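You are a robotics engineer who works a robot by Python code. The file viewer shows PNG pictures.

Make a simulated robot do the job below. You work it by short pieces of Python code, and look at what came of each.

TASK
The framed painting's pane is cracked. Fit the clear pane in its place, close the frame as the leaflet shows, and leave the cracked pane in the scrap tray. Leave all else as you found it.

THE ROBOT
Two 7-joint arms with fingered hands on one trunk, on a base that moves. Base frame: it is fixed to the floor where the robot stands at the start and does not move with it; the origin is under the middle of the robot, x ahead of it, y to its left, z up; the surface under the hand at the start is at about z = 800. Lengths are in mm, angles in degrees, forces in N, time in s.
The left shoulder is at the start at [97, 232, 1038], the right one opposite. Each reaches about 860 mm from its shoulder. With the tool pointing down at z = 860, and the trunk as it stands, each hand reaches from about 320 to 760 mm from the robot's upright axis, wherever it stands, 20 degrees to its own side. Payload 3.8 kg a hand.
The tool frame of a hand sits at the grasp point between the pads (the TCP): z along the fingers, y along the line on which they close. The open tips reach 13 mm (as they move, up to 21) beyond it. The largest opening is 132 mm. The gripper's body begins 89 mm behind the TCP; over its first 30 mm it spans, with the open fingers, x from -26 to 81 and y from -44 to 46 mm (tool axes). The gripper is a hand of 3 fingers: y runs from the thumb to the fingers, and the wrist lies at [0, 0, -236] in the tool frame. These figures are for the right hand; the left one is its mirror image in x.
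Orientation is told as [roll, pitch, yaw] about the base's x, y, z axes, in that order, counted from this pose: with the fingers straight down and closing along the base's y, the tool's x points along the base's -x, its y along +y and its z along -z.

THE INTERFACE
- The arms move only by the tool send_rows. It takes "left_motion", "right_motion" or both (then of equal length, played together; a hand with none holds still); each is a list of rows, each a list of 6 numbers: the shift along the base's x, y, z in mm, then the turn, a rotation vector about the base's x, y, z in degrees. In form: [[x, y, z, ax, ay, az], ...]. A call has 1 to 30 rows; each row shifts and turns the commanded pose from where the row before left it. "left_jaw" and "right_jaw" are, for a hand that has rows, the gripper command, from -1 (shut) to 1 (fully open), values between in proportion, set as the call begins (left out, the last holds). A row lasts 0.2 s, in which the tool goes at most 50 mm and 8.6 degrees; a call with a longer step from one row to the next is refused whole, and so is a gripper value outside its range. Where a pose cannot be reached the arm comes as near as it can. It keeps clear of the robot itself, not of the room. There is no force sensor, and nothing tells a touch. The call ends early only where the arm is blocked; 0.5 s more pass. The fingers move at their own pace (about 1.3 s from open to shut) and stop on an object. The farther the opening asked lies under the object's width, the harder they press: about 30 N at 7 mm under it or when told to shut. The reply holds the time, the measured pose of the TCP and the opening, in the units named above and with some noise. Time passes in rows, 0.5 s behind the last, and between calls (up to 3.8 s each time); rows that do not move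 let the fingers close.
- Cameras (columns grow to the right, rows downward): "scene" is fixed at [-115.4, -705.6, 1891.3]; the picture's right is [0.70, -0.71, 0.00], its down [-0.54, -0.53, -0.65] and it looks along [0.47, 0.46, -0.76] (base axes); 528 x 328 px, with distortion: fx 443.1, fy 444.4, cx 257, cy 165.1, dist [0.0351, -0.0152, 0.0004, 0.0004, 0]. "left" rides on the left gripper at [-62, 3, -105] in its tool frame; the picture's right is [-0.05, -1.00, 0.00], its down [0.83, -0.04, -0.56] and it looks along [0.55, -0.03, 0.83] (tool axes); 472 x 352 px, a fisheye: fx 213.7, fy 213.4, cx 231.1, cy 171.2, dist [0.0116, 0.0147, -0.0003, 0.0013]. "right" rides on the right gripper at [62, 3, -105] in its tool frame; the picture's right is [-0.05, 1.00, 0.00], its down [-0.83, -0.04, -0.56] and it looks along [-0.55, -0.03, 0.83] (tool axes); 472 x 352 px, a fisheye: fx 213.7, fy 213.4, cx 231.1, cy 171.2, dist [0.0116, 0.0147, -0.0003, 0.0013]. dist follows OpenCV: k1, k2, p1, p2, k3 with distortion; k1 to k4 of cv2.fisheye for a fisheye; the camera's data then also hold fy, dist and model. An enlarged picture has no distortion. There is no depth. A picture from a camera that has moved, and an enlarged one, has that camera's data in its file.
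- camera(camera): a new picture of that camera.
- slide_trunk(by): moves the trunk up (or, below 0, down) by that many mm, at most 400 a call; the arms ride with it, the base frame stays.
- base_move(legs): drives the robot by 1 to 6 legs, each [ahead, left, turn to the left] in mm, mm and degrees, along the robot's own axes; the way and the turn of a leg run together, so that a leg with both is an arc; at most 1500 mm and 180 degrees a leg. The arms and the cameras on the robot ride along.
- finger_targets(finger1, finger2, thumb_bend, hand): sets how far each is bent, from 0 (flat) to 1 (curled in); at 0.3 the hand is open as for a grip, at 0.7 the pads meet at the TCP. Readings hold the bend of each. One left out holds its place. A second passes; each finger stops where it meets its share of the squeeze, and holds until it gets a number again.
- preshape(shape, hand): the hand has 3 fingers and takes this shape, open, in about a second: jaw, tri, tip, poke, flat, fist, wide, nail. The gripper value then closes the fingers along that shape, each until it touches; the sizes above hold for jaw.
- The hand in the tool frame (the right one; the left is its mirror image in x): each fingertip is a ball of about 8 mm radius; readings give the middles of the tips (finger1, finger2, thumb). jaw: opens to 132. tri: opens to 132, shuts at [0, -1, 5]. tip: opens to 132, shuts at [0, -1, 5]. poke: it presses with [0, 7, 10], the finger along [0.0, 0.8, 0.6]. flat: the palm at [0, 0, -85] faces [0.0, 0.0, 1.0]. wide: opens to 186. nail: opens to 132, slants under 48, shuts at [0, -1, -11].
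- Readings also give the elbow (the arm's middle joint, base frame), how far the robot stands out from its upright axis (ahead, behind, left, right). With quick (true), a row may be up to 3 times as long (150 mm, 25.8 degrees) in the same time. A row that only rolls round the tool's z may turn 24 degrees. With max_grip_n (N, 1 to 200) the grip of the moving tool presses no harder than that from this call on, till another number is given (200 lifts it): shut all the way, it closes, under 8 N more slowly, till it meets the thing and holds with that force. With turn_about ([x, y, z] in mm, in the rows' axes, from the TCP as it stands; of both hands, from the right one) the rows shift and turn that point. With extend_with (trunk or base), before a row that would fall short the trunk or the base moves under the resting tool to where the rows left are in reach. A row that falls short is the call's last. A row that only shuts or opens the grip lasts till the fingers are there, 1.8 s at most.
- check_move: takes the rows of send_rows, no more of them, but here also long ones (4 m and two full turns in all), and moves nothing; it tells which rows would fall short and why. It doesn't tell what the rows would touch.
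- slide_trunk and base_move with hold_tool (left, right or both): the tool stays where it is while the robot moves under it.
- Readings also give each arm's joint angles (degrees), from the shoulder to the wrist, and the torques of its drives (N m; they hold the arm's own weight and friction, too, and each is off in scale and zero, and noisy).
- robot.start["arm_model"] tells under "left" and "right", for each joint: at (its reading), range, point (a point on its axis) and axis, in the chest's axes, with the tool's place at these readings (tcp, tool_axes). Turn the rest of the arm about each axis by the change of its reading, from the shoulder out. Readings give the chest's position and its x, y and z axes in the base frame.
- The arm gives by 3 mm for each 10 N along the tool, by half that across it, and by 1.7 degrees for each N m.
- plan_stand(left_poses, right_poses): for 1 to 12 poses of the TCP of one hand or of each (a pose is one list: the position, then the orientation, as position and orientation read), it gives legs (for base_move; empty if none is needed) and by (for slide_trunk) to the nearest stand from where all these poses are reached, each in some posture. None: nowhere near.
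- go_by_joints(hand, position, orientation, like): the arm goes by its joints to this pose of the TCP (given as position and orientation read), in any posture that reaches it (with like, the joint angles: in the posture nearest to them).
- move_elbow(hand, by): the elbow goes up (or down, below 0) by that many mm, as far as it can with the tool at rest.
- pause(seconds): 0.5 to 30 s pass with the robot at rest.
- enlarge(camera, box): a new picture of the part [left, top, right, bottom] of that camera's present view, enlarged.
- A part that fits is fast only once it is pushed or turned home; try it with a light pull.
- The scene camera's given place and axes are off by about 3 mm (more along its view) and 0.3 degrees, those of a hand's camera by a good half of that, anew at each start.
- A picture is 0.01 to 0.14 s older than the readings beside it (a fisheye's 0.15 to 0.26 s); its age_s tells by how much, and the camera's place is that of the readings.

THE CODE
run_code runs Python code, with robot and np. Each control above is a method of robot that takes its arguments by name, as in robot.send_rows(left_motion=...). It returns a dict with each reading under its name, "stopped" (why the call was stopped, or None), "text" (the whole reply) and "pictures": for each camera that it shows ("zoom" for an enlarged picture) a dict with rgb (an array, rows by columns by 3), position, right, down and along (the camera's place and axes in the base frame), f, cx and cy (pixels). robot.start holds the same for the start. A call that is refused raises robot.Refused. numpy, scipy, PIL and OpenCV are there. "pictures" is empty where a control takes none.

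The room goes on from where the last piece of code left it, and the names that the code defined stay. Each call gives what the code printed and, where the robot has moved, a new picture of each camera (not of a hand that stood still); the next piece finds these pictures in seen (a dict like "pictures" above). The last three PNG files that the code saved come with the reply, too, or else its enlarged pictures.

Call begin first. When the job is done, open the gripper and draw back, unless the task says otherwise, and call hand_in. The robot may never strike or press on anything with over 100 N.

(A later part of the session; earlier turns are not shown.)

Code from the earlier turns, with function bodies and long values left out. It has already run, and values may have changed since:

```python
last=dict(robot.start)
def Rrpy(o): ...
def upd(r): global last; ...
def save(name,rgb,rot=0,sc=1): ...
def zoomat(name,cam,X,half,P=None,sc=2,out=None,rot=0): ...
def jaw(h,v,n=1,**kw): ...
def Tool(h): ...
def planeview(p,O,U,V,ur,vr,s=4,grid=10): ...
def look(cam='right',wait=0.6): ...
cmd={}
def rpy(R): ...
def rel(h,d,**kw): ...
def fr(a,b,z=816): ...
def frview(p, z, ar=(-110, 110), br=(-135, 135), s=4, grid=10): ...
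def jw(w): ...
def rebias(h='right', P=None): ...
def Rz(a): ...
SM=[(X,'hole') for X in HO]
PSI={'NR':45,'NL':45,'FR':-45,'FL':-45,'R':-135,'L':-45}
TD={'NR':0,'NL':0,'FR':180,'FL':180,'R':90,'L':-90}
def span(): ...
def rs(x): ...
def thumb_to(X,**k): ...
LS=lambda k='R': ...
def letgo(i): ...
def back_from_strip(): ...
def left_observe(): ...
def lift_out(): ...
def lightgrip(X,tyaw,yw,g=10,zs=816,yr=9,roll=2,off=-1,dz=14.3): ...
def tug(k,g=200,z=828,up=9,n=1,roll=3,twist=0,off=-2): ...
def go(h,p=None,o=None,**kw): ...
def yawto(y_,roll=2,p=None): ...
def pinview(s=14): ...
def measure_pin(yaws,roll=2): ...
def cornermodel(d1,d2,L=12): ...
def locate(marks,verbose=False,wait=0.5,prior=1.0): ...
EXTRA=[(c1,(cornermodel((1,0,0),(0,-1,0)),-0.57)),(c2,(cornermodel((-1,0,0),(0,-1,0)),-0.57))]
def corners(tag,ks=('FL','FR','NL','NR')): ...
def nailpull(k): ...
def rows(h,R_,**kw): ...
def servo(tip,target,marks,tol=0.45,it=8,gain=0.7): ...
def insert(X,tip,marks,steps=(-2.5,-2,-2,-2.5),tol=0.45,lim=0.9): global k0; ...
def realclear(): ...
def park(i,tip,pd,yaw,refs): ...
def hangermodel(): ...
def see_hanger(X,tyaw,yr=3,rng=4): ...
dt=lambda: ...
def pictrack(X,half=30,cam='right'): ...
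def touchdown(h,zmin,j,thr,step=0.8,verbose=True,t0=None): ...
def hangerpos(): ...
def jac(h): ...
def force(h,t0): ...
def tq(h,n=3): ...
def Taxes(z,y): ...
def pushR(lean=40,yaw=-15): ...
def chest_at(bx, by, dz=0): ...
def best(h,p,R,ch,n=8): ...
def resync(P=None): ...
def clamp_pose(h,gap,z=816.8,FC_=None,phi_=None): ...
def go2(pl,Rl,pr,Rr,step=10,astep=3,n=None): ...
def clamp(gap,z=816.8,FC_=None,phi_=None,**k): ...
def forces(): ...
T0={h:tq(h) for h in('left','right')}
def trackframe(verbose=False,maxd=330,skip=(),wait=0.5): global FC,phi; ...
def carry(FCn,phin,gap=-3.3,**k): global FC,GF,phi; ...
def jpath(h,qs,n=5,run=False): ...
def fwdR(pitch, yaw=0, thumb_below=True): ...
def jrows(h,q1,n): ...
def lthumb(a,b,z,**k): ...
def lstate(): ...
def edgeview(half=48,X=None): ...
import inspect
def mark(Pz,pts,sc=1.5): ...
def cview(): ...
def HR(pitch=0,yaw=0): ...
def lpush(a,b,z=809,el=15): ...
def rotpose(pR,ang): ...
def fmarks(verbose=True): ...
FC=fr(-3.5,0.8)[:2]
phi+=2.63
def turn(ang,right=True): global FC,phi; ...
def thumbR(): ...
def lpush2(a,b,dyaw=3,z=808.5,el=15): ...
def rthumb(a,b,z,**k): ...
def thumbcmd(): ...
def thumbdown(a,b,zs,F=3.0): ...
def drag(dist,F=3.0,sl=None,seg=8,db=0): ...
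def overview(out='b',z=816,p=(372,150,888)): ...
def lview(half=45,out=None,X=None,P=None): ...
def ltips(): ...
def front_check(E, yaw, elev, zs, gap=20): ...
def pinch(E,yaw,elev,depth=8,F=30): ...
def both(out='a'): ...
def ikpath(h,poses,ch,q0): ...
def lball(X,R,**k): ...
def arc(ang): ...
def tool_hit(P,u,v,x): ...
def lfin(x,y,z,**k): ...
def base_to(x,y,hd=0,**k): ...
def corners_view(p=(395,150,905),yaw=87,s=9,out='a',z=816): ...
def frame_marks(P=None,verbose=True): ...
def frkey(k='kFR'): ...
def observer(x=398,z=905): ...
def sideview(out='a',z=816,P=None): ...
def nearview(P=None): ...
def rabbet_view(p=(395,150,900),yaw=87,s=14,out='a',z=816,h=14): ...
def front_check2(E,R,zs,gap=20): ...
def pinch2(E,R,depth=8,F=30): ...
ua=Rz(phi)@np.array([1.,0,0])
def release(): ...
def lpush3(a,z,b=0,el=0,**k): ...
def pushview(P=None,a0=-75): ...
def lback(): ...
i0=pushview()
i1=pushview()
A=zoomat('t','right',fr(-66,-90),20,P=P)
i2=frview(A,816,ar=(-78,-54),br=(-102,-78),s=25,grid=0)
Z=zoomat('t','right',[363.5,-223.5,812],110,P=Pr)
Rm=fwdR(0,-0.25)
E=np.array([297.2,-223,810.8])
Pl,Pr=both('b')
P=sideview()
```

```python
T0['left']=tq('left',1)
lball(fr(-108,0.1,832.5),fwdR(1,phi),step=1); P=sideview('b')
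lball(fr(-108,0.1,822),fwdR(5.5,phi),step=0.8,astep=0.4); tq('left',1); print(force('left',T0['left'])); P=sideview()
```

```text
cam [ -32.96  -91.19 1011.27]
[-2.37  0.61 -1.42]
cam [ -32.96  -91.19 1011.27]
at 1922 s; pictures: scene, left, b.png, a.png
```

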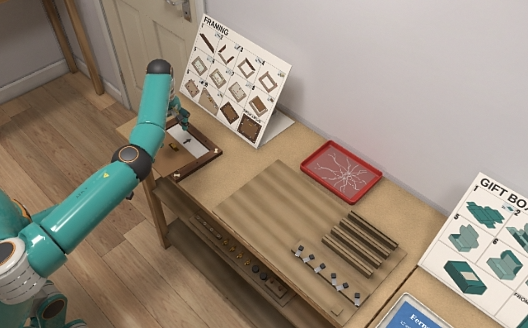

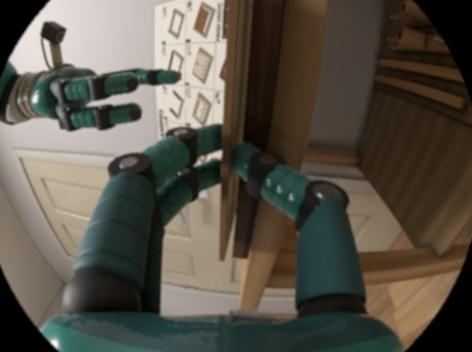

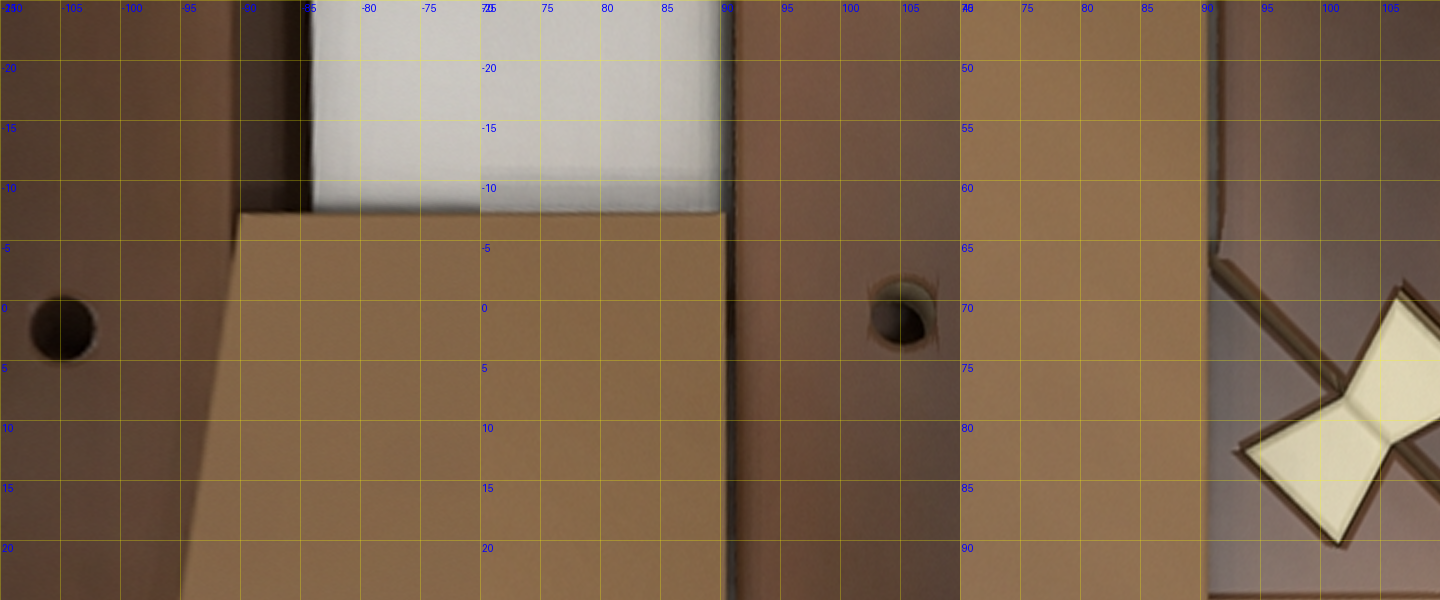

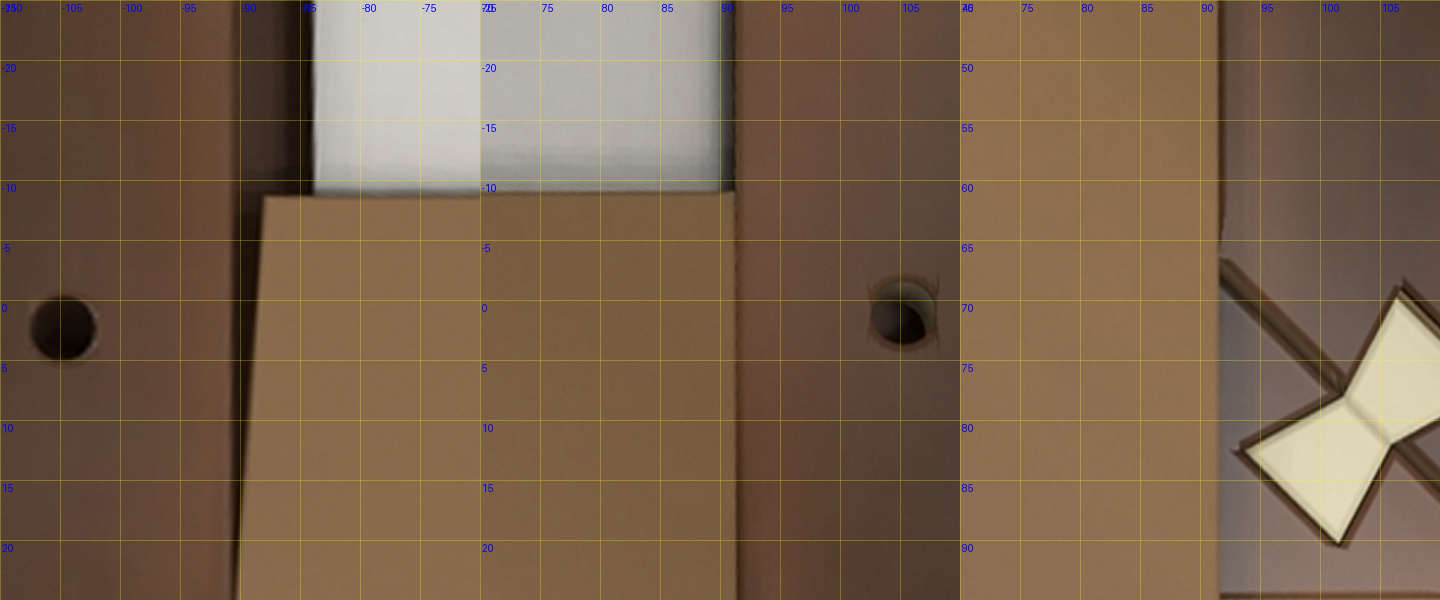

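```python
lball(fr(-108,1.2,822.3),fwdR(5.5,phi-0.15),step=0.4); P=sideview('b')
release()
rel('left',-10*ua); jaw('left',jw(70),n=3)
lpush3(-145,825,b=1,step=6); lpush3(-131,824.5,b=1,step=3); i0=pushview(a0=-110)
lpush3(-100,824,b=1,step=2); i1=pushview(a0=-90)
lpush3(-80,824,b=1.3,step=1.2); i2=pushview()
save('a',np.vstack([i0,i1,i2])); P=look(); save('c',frview(P,816,ar=(-110,110),s=3))
```

```text
cam [ -32.96  -91.19 1011.27]
at 1943 s; pictures: scene, left, b.png, a.png, c.png
```

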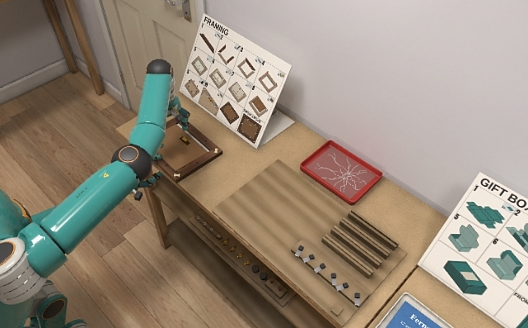

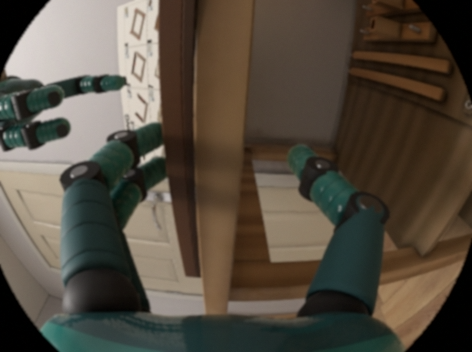

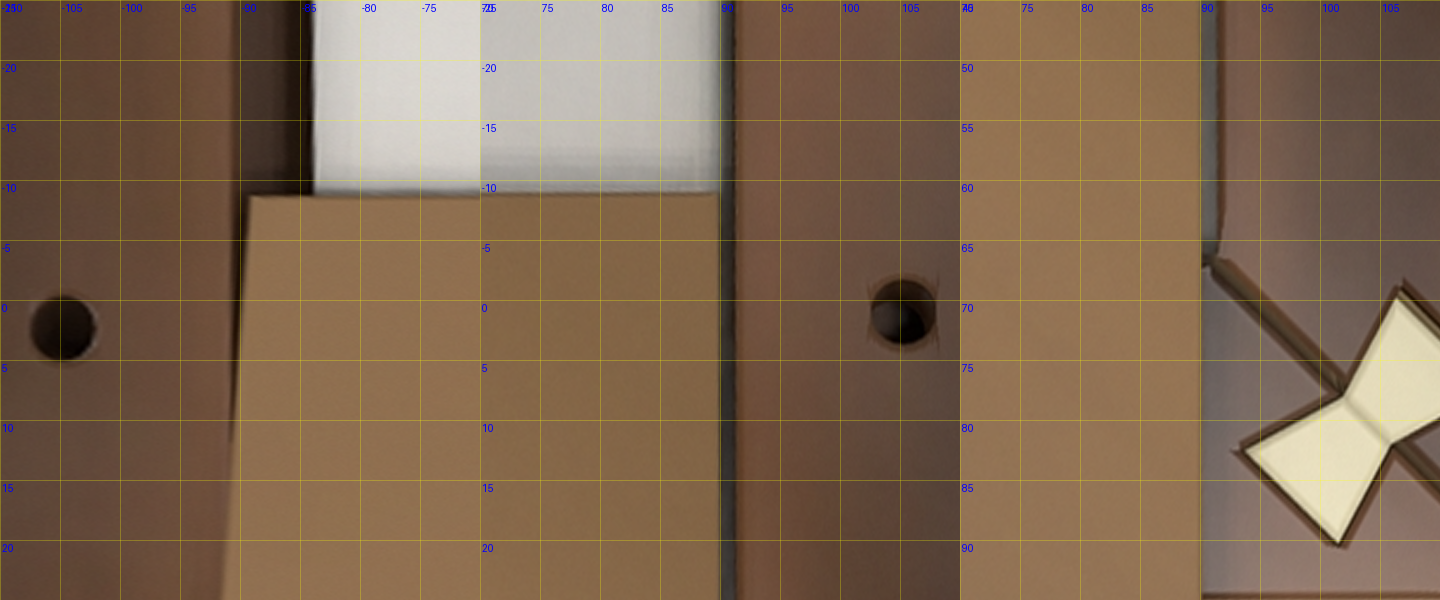

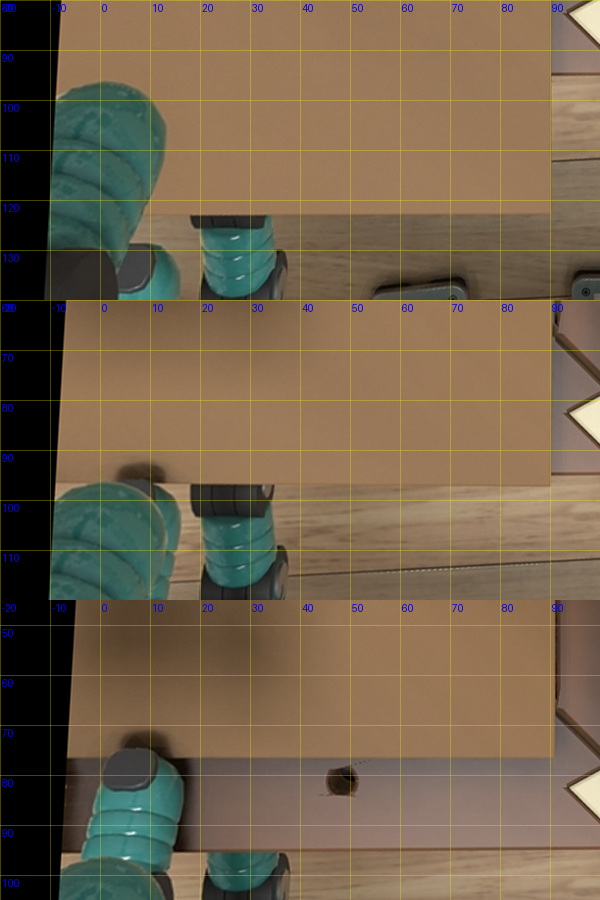

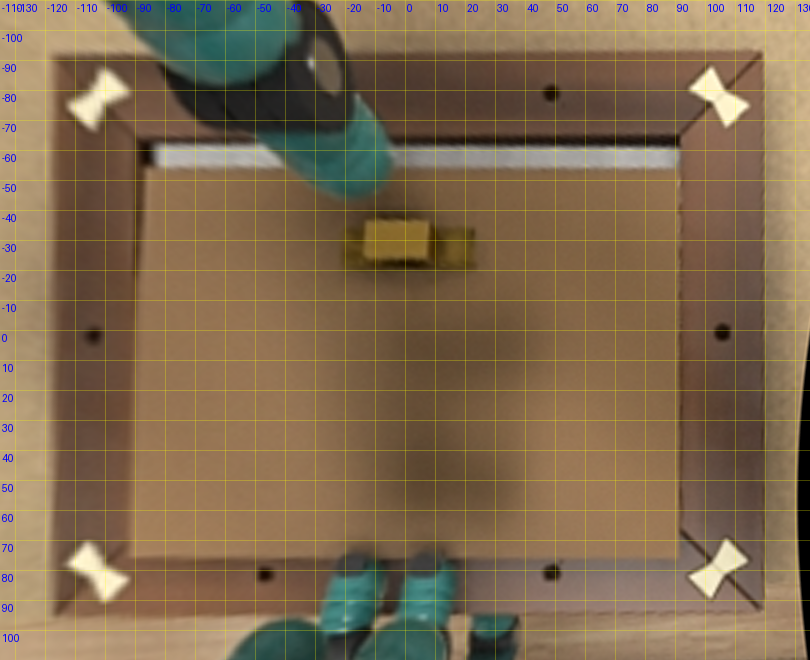

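```python
lpush3(-75,824,b=1.5,step=0.8); i0=pushview()
lpush3(-72,824,b=1.7,step=0.6); i1=pushview()
lpush3(-70.3,824,b=1.7,step=0.6); i2=pushview()
save('a',np.vstack([i0,i1,i2]))
```

```text
at 1948 s; pictures: scene, left, a.png
```

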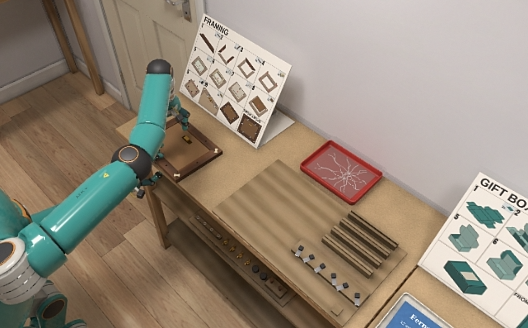

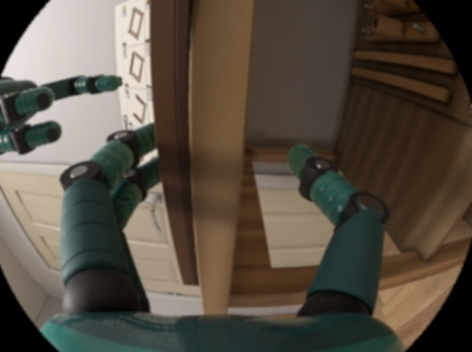

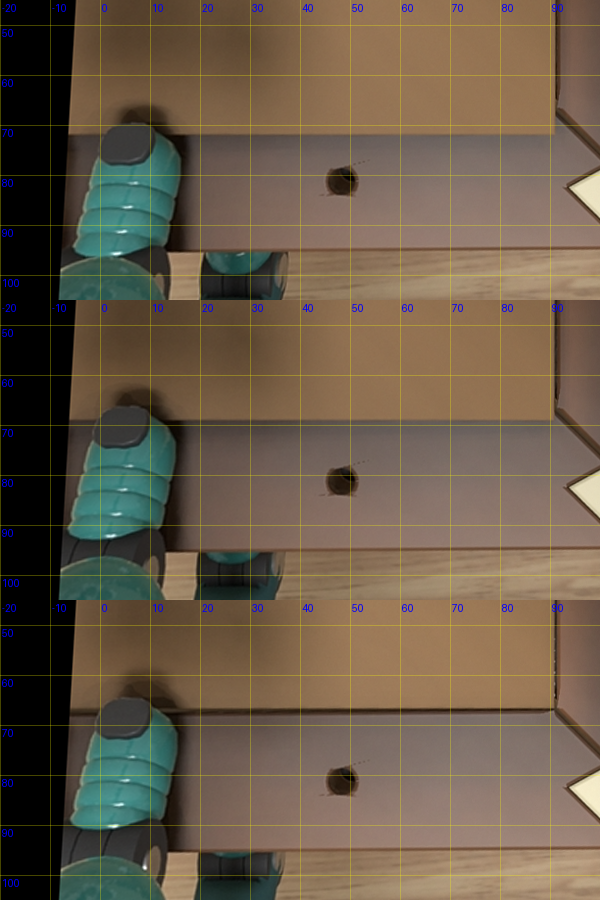

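```python
lback(); jaw('right',1,n=2)
P=rabbet_view(out='b'); save('a',P['rgb'],0,2); m=frame_marks(P)
```

```text
frame [427.66 198.78] -3.23 n 10 res [0.1 1.  0.9 0.1 0.5 0.6 0.5 0.2 0.6 0.7]
{'NR': [-80.5, -48.0], 'NL': [-80.8, 48.5], 'FR': [80.7, -48.5], 'FL': [80.4, 48.0], 'R': [0.2, -105.8], 'L': [-0.4, 105.7], 'kNR': [-79.3, -104.2], 'kNL': [-79.7, 104.7], 'kFR': [79.5, -105.0], 'kFL': [79.1, 104.1]}
sides -0.25 bars 0.12 shear 0.38 size 158.8 209.0
at 1958 s; pictures: scene, right, left, b.png, a.png
```

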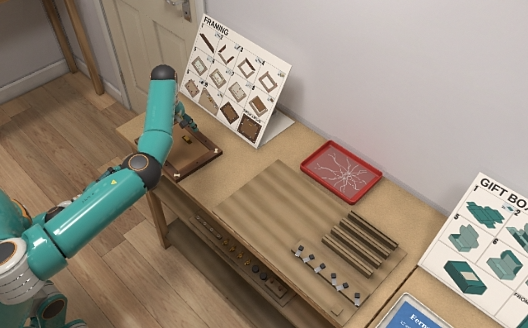

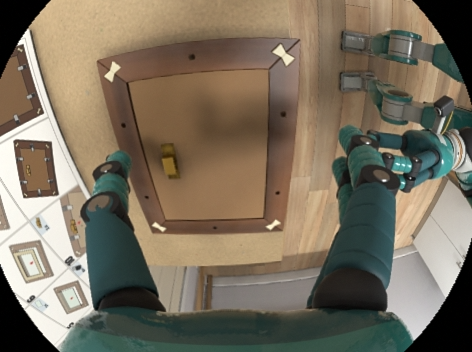

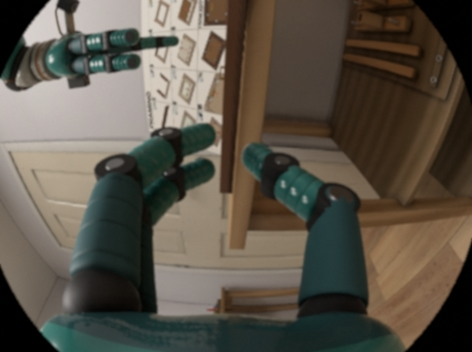

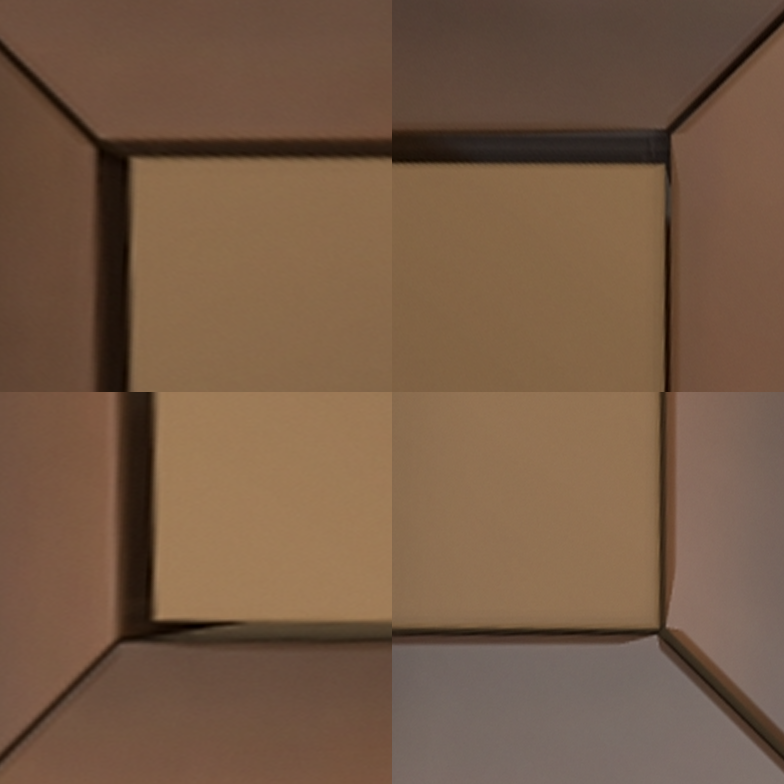

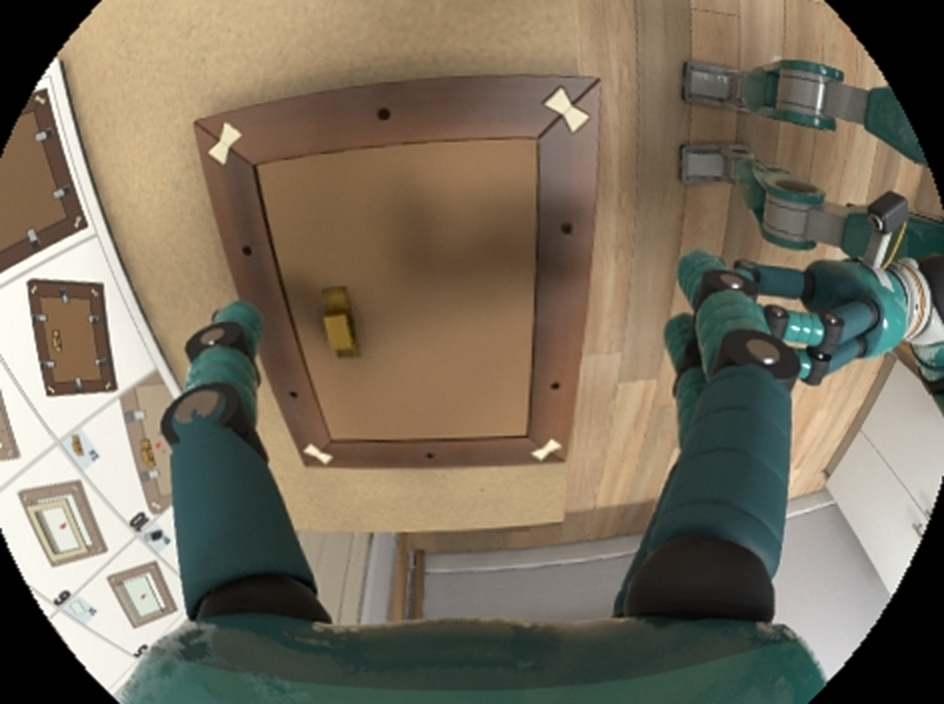

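```python
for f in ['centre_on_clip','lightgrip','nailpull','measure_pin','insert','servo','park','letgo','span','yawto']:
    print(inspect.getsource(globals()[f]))
print(TD,PSI,EXTRA,SM if np.size(SM)<20 else type(SM))
```

```text
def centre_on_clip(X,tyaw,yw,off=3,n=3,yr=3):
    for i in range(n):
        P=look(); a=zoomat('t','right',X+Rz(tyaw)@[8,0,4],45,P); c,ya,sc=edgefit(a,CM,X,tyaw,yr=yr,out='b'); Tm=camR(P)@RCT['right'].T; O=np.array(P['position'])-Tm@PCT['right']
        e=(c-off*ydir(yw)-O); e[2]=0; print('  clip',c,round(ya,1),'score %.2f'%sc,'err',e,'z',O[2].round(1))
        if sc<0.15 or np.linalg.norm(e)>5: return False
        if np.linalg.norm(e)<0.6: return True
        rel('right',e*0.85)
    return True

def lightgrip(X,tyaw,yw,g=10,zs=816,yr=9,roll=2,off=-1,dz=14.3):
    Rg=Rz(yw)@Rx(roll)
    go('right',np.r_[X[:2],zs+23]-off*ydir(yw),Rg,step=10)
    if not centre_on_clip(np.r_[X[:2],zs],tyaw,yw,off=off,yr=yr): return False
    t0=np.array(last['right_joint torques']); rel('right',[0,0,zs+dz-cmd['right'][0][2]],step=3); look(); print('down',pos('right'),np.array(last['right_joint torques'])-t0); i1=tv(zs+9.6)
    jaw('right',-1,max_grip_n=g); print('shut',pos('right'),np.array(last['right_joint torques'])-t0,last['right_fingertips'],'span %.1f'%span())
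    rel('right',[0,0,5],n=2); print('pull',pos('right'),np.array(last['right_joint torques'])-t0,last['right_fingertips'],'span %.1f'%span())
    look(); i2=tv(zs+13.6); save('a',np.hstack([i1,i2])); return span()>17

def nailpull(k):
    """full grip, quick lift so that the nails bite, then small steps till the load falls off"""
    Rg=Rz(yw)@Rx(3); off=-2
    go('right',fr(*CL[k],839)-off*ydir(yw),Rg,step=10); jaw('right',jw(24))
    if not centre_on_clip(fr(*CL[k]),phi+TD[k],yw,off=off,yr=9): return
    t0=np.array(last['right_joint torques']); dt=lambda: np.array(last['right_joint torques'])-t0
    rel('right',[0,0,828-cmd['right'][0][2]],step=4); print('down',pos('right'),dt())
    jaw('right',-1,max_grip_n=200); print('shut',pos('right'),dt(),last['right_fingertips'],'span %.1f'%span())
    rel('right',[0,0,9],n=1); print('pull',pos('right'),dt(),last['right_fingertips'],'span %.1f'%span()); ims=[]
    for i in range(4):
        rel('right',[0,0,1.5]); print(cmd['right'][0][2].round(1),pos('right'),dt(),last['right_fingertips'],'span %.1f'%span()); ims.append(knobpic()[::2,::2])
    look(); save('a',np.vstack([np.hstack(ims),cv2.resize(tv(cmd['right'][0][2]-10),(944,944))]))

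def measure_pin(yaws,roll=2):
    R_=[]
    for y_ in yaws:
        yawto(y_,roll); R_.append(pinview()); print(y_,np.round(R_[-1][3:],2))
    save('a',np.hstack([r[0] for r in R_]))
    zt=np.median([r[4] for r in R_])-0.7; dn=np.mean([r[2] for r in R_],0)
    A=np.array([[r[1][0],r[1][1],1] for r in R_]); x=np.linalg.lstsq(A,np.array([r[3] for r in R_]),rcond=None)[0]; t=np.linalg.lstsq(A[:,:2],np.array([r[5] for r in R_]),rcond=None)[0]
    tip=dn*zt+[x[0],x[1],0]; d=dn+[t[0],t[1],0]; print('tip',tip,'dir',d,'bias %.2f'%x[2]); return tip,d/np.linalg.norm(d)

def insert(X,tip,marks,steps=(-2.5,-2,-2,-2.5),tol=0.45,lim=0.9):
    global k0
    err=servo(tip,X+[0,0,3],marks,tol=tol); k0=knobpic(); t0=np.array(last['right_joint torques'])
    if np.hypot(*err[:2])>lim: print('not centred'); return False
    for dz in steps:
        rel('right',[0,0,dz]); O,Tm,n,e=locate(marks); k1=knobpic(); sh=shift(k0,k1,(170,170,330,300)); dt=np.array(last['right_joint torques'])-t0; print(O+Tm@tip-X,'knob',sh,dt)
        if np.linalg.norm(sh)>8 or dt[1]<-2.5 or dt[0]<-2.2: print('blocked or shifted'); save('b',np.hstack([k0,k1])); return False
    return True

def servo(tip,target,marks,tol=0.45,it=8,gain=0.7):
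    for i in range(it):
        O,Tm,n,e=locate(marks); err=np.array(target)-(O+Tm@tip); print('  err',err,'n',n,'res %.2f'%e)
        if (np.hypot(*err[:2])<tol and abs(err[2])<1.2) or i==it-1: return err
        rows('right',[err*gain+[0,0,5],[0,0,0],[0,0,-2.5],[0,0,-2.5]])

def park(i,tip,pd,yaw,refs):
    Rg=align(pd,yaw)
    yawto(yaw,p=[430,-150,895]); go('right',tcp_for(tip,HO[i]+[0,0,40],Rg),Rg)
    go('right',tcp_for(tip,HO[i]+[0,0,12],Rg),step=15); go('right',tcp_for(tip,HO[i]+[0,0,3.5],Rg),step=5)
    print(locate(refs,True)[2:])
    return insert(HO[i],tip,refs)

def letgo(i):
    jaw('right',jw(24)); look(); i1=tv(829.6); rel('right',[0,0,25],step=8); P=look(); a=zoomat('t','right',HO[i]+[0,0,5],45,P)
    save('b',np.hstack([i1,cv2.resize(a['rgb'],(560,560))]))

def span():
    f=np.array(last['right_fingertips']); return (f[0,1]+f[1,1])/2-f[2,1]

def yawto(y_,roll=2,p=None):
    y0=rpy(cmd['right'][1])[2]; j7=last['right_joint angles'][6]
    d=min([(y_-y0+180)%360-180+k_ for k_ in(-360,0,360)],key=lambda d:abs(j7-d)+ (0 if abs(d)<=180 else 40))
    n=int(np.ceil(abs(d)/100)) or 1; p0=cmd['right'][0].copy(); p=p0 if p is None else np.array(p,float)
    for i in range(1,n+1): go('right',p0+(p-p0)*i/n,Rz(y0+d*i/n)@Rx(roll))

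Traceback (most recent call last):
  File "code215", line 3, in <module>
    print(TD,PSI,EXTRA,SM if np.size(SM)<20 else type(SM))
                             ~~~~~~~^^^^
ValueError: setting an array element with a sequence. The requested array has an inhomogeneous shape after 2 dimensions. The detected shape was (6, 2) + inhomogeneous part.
at 1958 s; pictures: none, as the robot has not moved
```

```python
print(TD,PSI); print(EXTRA); print(SM)
print(last['left_joint angles'],last['chest position'])
ch=chest_at(-67,181)
pl,Rl,_=clamp_pose('left',7,860); print(pl,rpy(Rl))
for x in best('left',pl,Rl,ch,n=10)[:5]: print('clamp',round(x[1]),x[2].round(0),x[3].round(0))
ch=chest_at(0,150)
for x in best('left',[475,240,880],Rrpy([0,38,93.5]),ch,n=10)[:5]: print('obs',round(x[1]),x[2].round(0),x[3].round(0))
```

```text
{'NR': 0, 'NL': 0, 'FR': 180, 'FL': 180, 'R': 90, 'L': -90} {'NR': 45, 'NL': 45, 'FR': -45, 'FL': -45, 'R': -135, 'L': -45}
[(array([ 399.58, -334.16,  820.  ]), ((array([[  1.5 ,   0.  ,   0.  ],
       [  2.45,   0.  ,   0.  ],
       [  3.41,   0.  ,   0.  ],
       [  4.36,   0.  ,   0.  ],
       [  5.32,   0.  ,   0.  ],
       [  6.27,   0.  ,   0.  ],
       [  7.23,   0.  ,   0.  ],
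       [  8.18,   0.  ,   0.  ],
       [  9.14,   0.  ,   0.  ],
       [ 10.09,   0.  ,   0.  ],
       [ 11.05,   0.  ,   0.  ],
       [ 12.  ,   0.  ,   0.  ],
       [  0.  ,  -1.5 ,   0.  ],
       [  0.  ,  -2.45,   0.  ],
       [  0.  ,  -3.41,   0.  ],
       [  0.  ,  -4.36,   0.  ],
       [  0.  ,  -5.32,   0.  ],
       [  0.  ,  -6.27,   0.  ],
       [  0.  ,  -7.23,   0.  ],
       [  0.  ,  -8.18,   0.  ],
       [  0.  ,  -9.14,   0.  ],
       [  0.  , -10.09,   0.  ],
       [  0.  , -11.05,   0.  ],
       [  0.  , -12.  ,   0.  ]]), array([[ 1.,  0.,  0.],
       [ 1.,  0.,  0.],
       [ 1.,  0.,  0.],
       [ 1.,  0.,  0.],
       [ 1.,  0.,  0.],
       [ 1.,  0.,  0.],
       [ 1.,  0.,  0.],
       [ 1.,  0.,  0.],
       [ 1.,  0.,  0.],
       [ 1.,  0.,  0.],
       [ 1.,  0.,  0.],
       [ 1.,  0.,  0.],
       [ 0., -1.,  0.],
       [ 0., -1.,  0.],
       [ 0., -1.,  0.],
       [ 0., -1.,  0.],
       [ 0., -1.,  0.],
       [ 0., -1.,  0.],
       [ 0., -1.,  0.],
       [ 0., -1.,  0.],
       [ 0., -1.,  0.],
       [ 0., -1.,  0.],
       [ 0., -1.,  0.],
       [ 0., -1.,  0.]])), -0.57)), (array([ 448.67, -334.83,  820.  ]), ((array([[ -1.5 ,   0.  ,   0.  ],
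       [ -2.45,   0.  ,   0.  ],
       [ -3.41,   0.  ,   0.  ],
       [ -4.36,   0.  ,   0.  ],
       [ -5.32,   0.  ,   0.  ],
       [ -6.27,   0.  ,   0.  ],
       [ -7.23,   0.  ,   0.  ],
       [ -8.18,   0.  ,   0.  ],
       [ -9.14,   0.  ,   0.  ],
       [-10.09,   0.  ,   0.  ],
       [-11.05,   0.  ,   0.  ],
       [-12.  ,   0.  ,   0.  ],
       [  0.  ,  -1.5 ,   0.  ],
       [  0.  ,  -2.45,   0.  ],
       [  0.  ,  -3.41,   0.  ],
       [  0.  ,  -4.36,   0.  ],
       [  0.  ,  -5.32,   0.  ],
       [  0.  ,  -6.27,   0.  ],
       [  0.  ,  -7.23,   0.  ],
       [  0.  ,  -8.18,   0.  ],
       [  0.  ,  -9.14,   0.  ],
       [  0.  , -10.09,   0.  ],
       [  0.  , -11.05,   0.  ],
       [  0.  , -12.  ,   0.  ]]), array([[-1.,  0.,  0.],
       [-1.,  0.,  0.],
       [-1.,  0.,  0.],
       [-1.,  0.,  0.],
       [-1.,  0.,  0.],
       [-1.,  0.,  0.],
       [-1.,  0.,  0.],
       [-1.,  0.,  0.],
       [-1.,  0.,  0.],
       [-1.,  0.,  0.],
       [-1.,  0.,  0.],
       [-1.,  0.,  0.],
       [ 0., -1.,  0.],
       [ 0., -1.,  0.],
       [ 0., -1.,  0.],
       [ 0., -1.,  0.],
       [ 0., -1.,  0.],
       [ 0., -1.,  0.],
       [ 0., -1.,  0.],
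       [ 0., -1.,  0.],
       [ 0., -1.,  0.],
       [ 0., -1.,  0.],
       [ 0., -1.,  0.],
       [ 0., -1.,  0.]])), -0.57))]
[(array([ 415.2, -544.2,  820. ]), 'hole'), (array([ 415.58, -506.15,  820.  ]), 'hole'), (array([ 415.96, -468.1 ,  820.  ]), 'hole'), (array([ 416.34, -430.05,  820.  ]), 'hole'), (array([ 416.72, -392.  ,  820.  ]), 'hole'), (array([ 417.1 , -353.95,  820.  ]), 'hole')]
[11.7, -5.1, -33.7, 119.1, -76.5, -34.9, 56.7] [-196.3, 175.6, 1067.7]
[435.58 339.08 860.  ] [ 0.    0.   82.55]
clamp 37 [120.  65. -90. 105. -80.  78.  57.] [ 282.  590. 1151.]
clamp 35 [ 117.   65.  -87.  105.   99.  -80. -123.] [ 282.  592. 1143.]
clamp 32 [114.  65. -82. 105. -83.  83.  57.] [ 283.  594. 1130.]
clamp 27 [ 107.   64.  -73.  105.   94.  -88. -122.] [ 285.  597. 1103.]
clamp 15 [  95.   59.  -55.  104.   86. -100. -122.] [ 286.  593. 1048.]
obs 30 [  76.   68.  -40.  114.  100.  -68. -118.] [ 294.  623. 1011.]
obs 30 [  77.   68.  -41.  114.  100.  -67. -119.] [ 294.  624. 1014.]
obs 30 [ 77.  69. -42. 114. -80.  66.  61.] [ 294.  625. 1016.]
obs 29 [ 84.  73. -51. 115. -76.  60.  60.] [ 295.  629. 1046.]
obs 29 [ 86.  74. -54. 115. -74.  59.  59.] [ 295.  630. 1055.]
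at 1958 s; pictures: none, as the robot has not moved
```

```python
go('right',[360,40,890],Rz(87),step=20)
go('left',[270,330,880],fwdR(0,0),step=15); go('left',[320,380,900],fwdR(-35,0),step=10,astep=2.5); print(last['left_joint angles'],last['left_elbow'])
r=upd(robot.move_elbow(hand='left',by=150)); print(last['left_joint angles'],last['left_elbow'])
go('left',[320,380,900],fwdR(-65,0),step=10,astep=2.5); print(last['left_joint angles'],last['left_elbow'])
r=upd(robot.move_elbow(hand='left',by=80)); print(last['left_joint angles'],last['left_elbow'])
go('left',[310,380,900],fwdR(-90,0),step=10,astep=2.5); print(last['left_joint angles'],last['left_elbow'])
go('left',None,Rz(-180),astep=5); go('left',[290,345,890],Rz(-275),astep=5); jaw('left',1,n=2); print(last['left_joint angles'],last['left_elbow'],realclear())
```

```text
[50.0, 18.2, -0.7, 134.9, 2.9, -102.4, 18.8] [-1.9, 475.2, 786.5]
[61.1, 60.2, -28.4, 135.6, 24.2, -91.1, 64.2] [28.2, 640.6, 930.1]
[80.0, 60.4, -31.6, 115.9, 61.2, -102.7, 59.1] [85.1, 617.9, 993.0]
[94.4, 71.8, -54.1, 116.6, 70.1, -87.3, 66.0] [78.3, 640.3, 1074.3]
[100.3, 62.7, -54.9, 93.6, 89.8, -101.8, 53.5] [111.8, 595.8, 1076.0]
[100.2, 60.2, -55.6, 98.6, 89.6, -101.4, -124.4] [122.7, 583.6, 1069.6] (219, 4, 4)
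at 1983 s; pictures: scene, right, left
```

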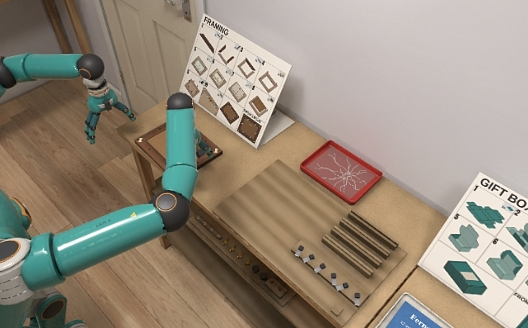

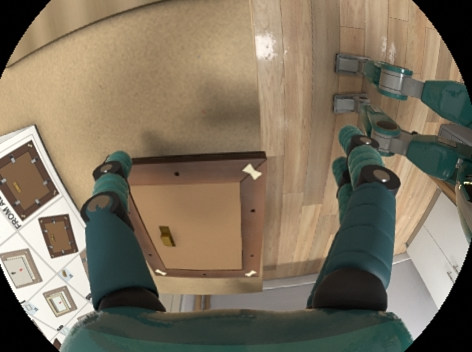

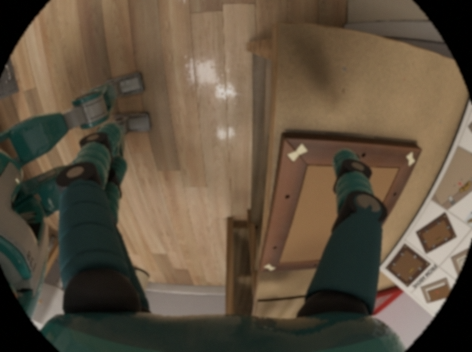

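```python
go('right',[260,40,890],Rz(87),step=20)
base_to(-67,181); resync(); rebias('left'); trackframe()
clamp(8,870,step=15); print(last['left_joint angles'],last['right_joint angles'],realclear()); trackframe()
clamp(7,835,step=8); clamp(7,817.3,step=3)
T0['left']=tq('left',3); T0['right']=tq('right',3)
Pl,Pr=both()
```

```text
base [-66.4, 185.3, 0.6] [459.5 357.1 890.7] [432.5  50.6 889.4] [-26.9, 183.8, 1072.4]
Traceback (most recent call last):
  File "code219", line 2, in <module>
    base_to(-67,181); resync(); rebias('left'); trackframe()
                                ~~~~~~^^^^^^^^
  File "code26", line 4, in rebias
    P=P or look(h); Tm=camR(P)@RCT[h].T; O=np.array(P['position'])-Tm@PCT[h]
                               ~~~^^^
KeyError: 'left'
at 1988 s; pictures: scene, right, left
```

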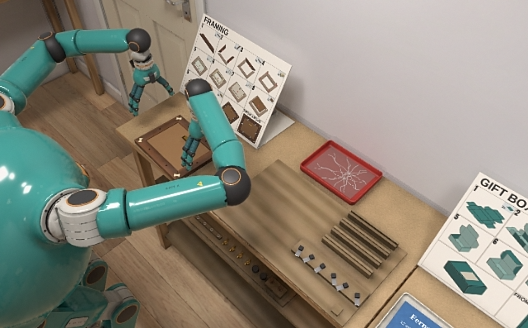

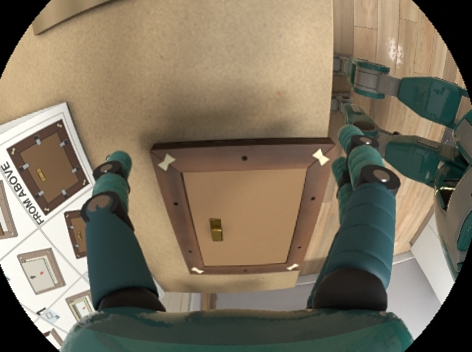

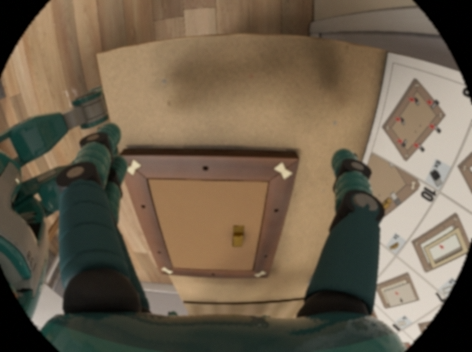

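```python
trackframe()
clamp(8,870,step=15); print(last['left_joint angles'],last['right_joint angles'],realclear()); trackframe()
clamp(7,835,step=8); clamp(7,817.3,step=3)
T0['left']=tq('left',3); T0['right']=tq('right',3)
Pl,Pr=both()
for h in('left','right'):
    O,Tm=Tool(h); print(h,[ (Rz(-phi)@(O+Tm@np.array(t)-fr(0,0,0))).round(1) for t in last[h+'_fingertips']])
```

```text
frame [429.05 199.62] -3.31 n 7 res [0.5 1.  0.8 1.6 0.7 0.9 0.6]
[97.8, 59.6, -56.1, 103.9, 88.6, -99.6, -122.4] [101.5, 58.0, -60.5, 107.1, 90.3, -97.6, -109.0] (189, 4, 4)
frame [428.63 198.41] -3.2 n 7 res [0.3 0.7 0.6 1.  0.5 0.5 0.4]
left [array([-71.8, 160. , 813.9]), array([-73.7, 135.5, 814. ]), array([ 75. , 136.9, 813.5])]
right [array([ -73. , -156.8,  812.8]), array([ -75.1, -133.2,  812.4]), array([  74.7, -133.9,  811.6])]
at 1998 s; pictures: scene, right, left, a.png
```

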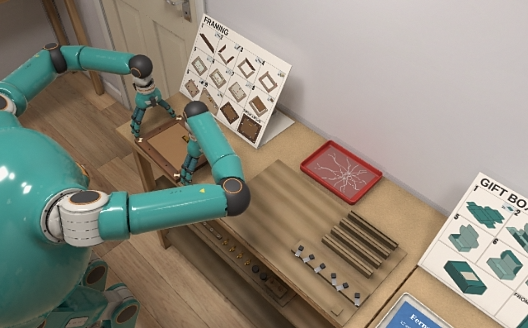

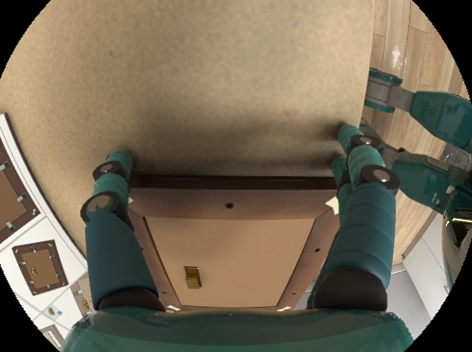

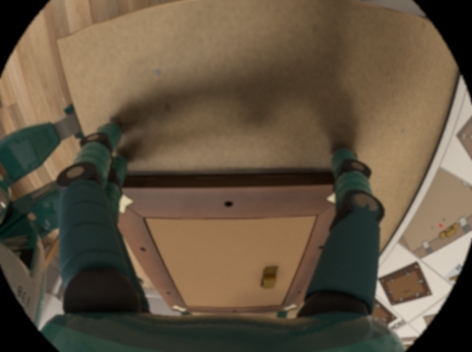

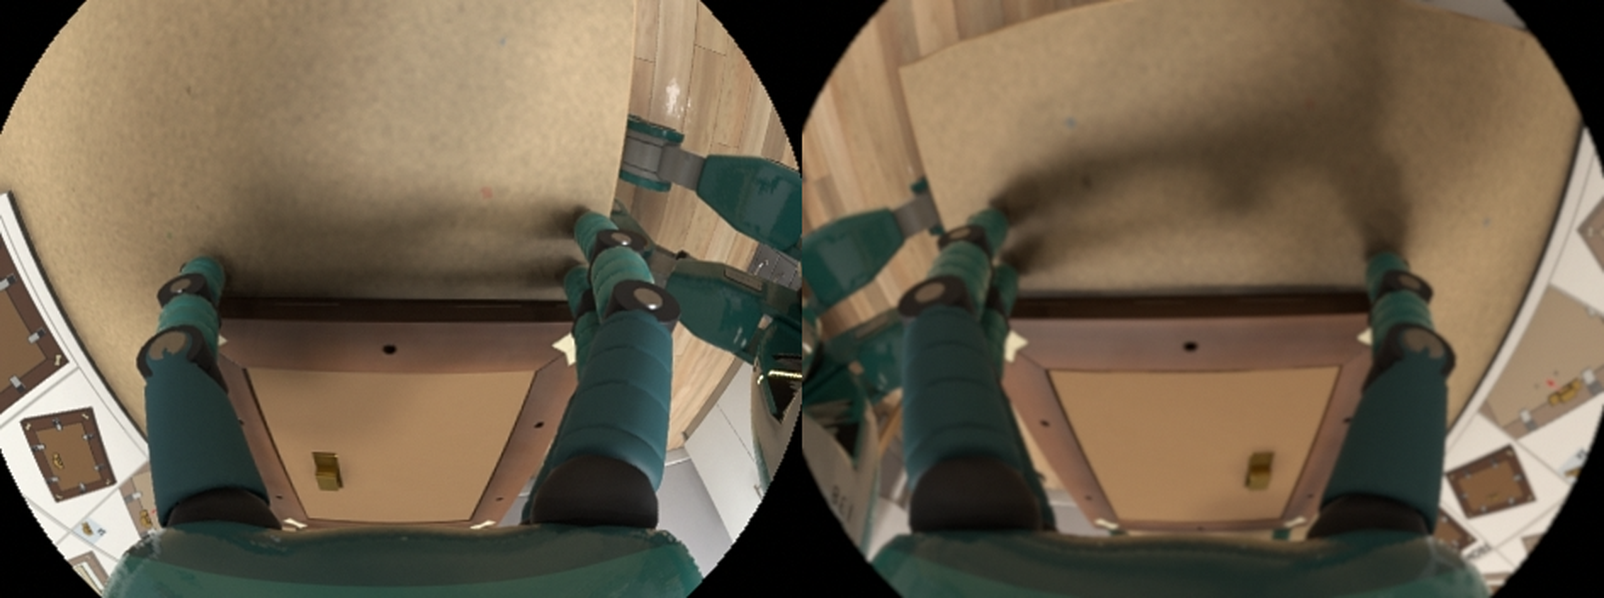

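```python
for g in (0,-2,-3.3):
    clamp(g,817.3,step=1.5); print(g,forces())
GF=[FC.copy(),phi]
carry((452,202),1.0); print(forces())
carry((477,206),5.5); print(forces(),last['left_joint angles'],last['right_joint angles'])
Pl,Pr=both()
```

```text
0 (array([ 0.13, -0.12, -0.1 ]), array([ 0.09,  0.35, -0.11]))
-2 (array([-0.22, -2.88,  0.08]), array([ 0.87,  3.02, -0.67]))
-3.3 (array([-1.09, -4.59,  1.36]), array([ 1.53,  6.08, -1.84]))
(array([ 0.92, -5.73,  0.58]), array([ 1.59,  6.36, -0.37]))
(array([ 0.87, -4.56,  1.41]), array([ 1.6 ,  5.11, -0.13])) [94.4, 55.0, -58.6, 96.8, 82.3, -95.8, -118.0] [100.2, 48.4, -64.1, 88.1, 83.1, -93.3, -128.6]
at 2010 s; pictures: scene, right, left, a.png
```

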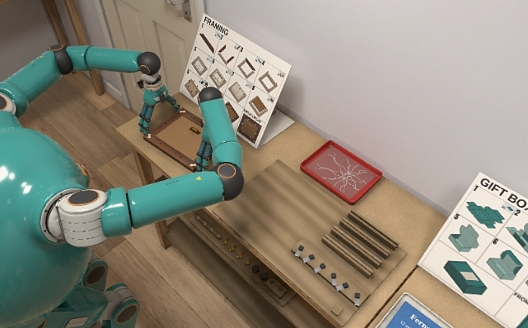

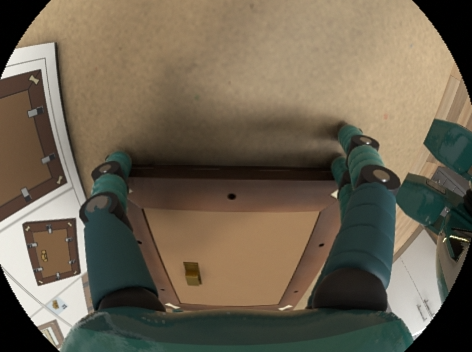

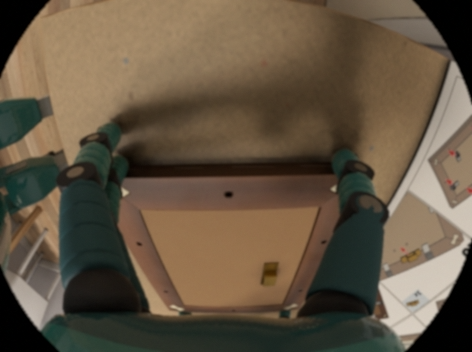

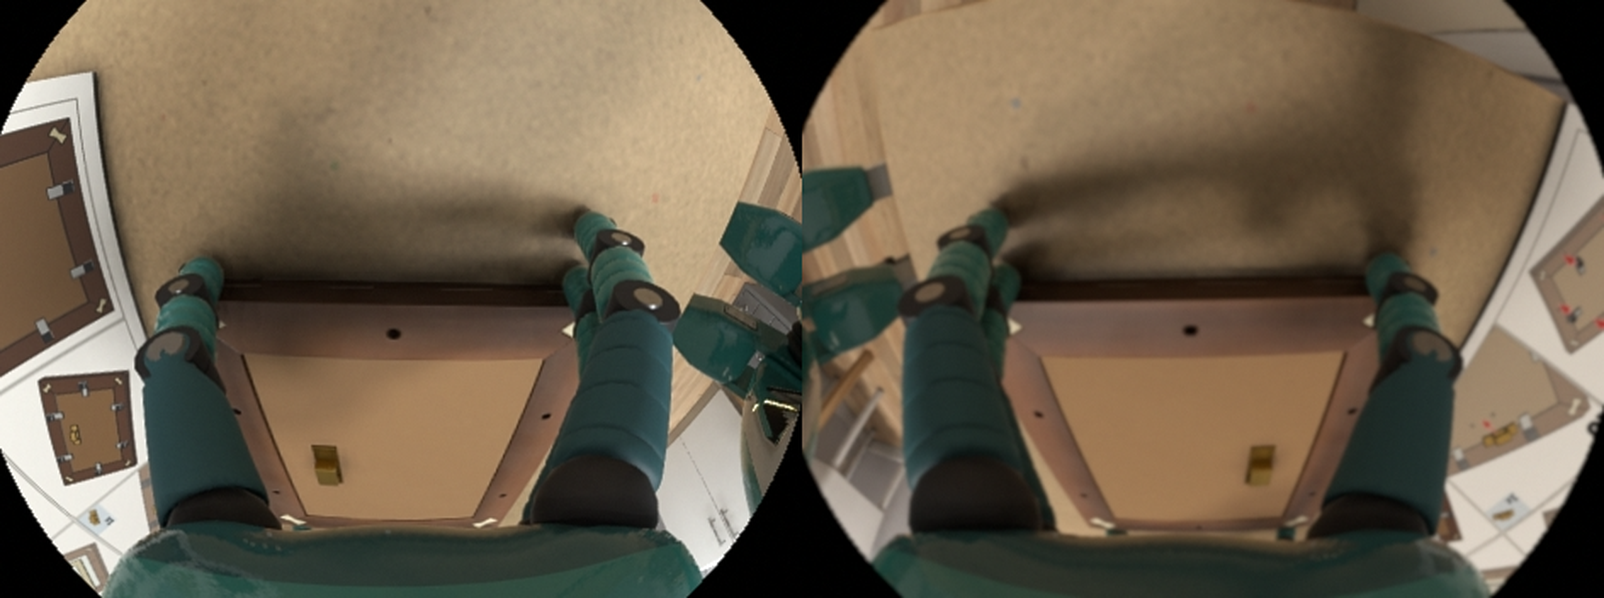

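```python
clamp(7,817.3,step=1.5); clamp(8,840,step=6); clamp(8,885,step=15)
go('left',[440,400,900],Rz(85),step=20)
P=corners_view(p=(450,150,905),yaw=95); m=frame_marks(P); save('b',P['rgb'],0,2)
```

```text
frame [476.11 205.99] 5.26 n 10 res [0.4 0.7 0.3 0.5 0.1 0.4 0.2 0.3 0.1 0.4]
{'NR': [-80.5, -48.1], 'NL': [-80.7, 48.7], 'FR': [80.4, -48.3], 'FL': [80.4, 48.6], 'R': [0.0, -105.1], 'L': [-0.2, 105.7], 'kNR': [-79.4, -104.3], 'kNL': [-79.7, 104.8], 'kFR': [79.2, -104.2], 'kFL': [79.4, 104.8]}
sides 0.01 bars 0.02 shear 0.01 size 158.9 209.0
at 2019 s; pictures: scene, right, left, a.png, b.png
```

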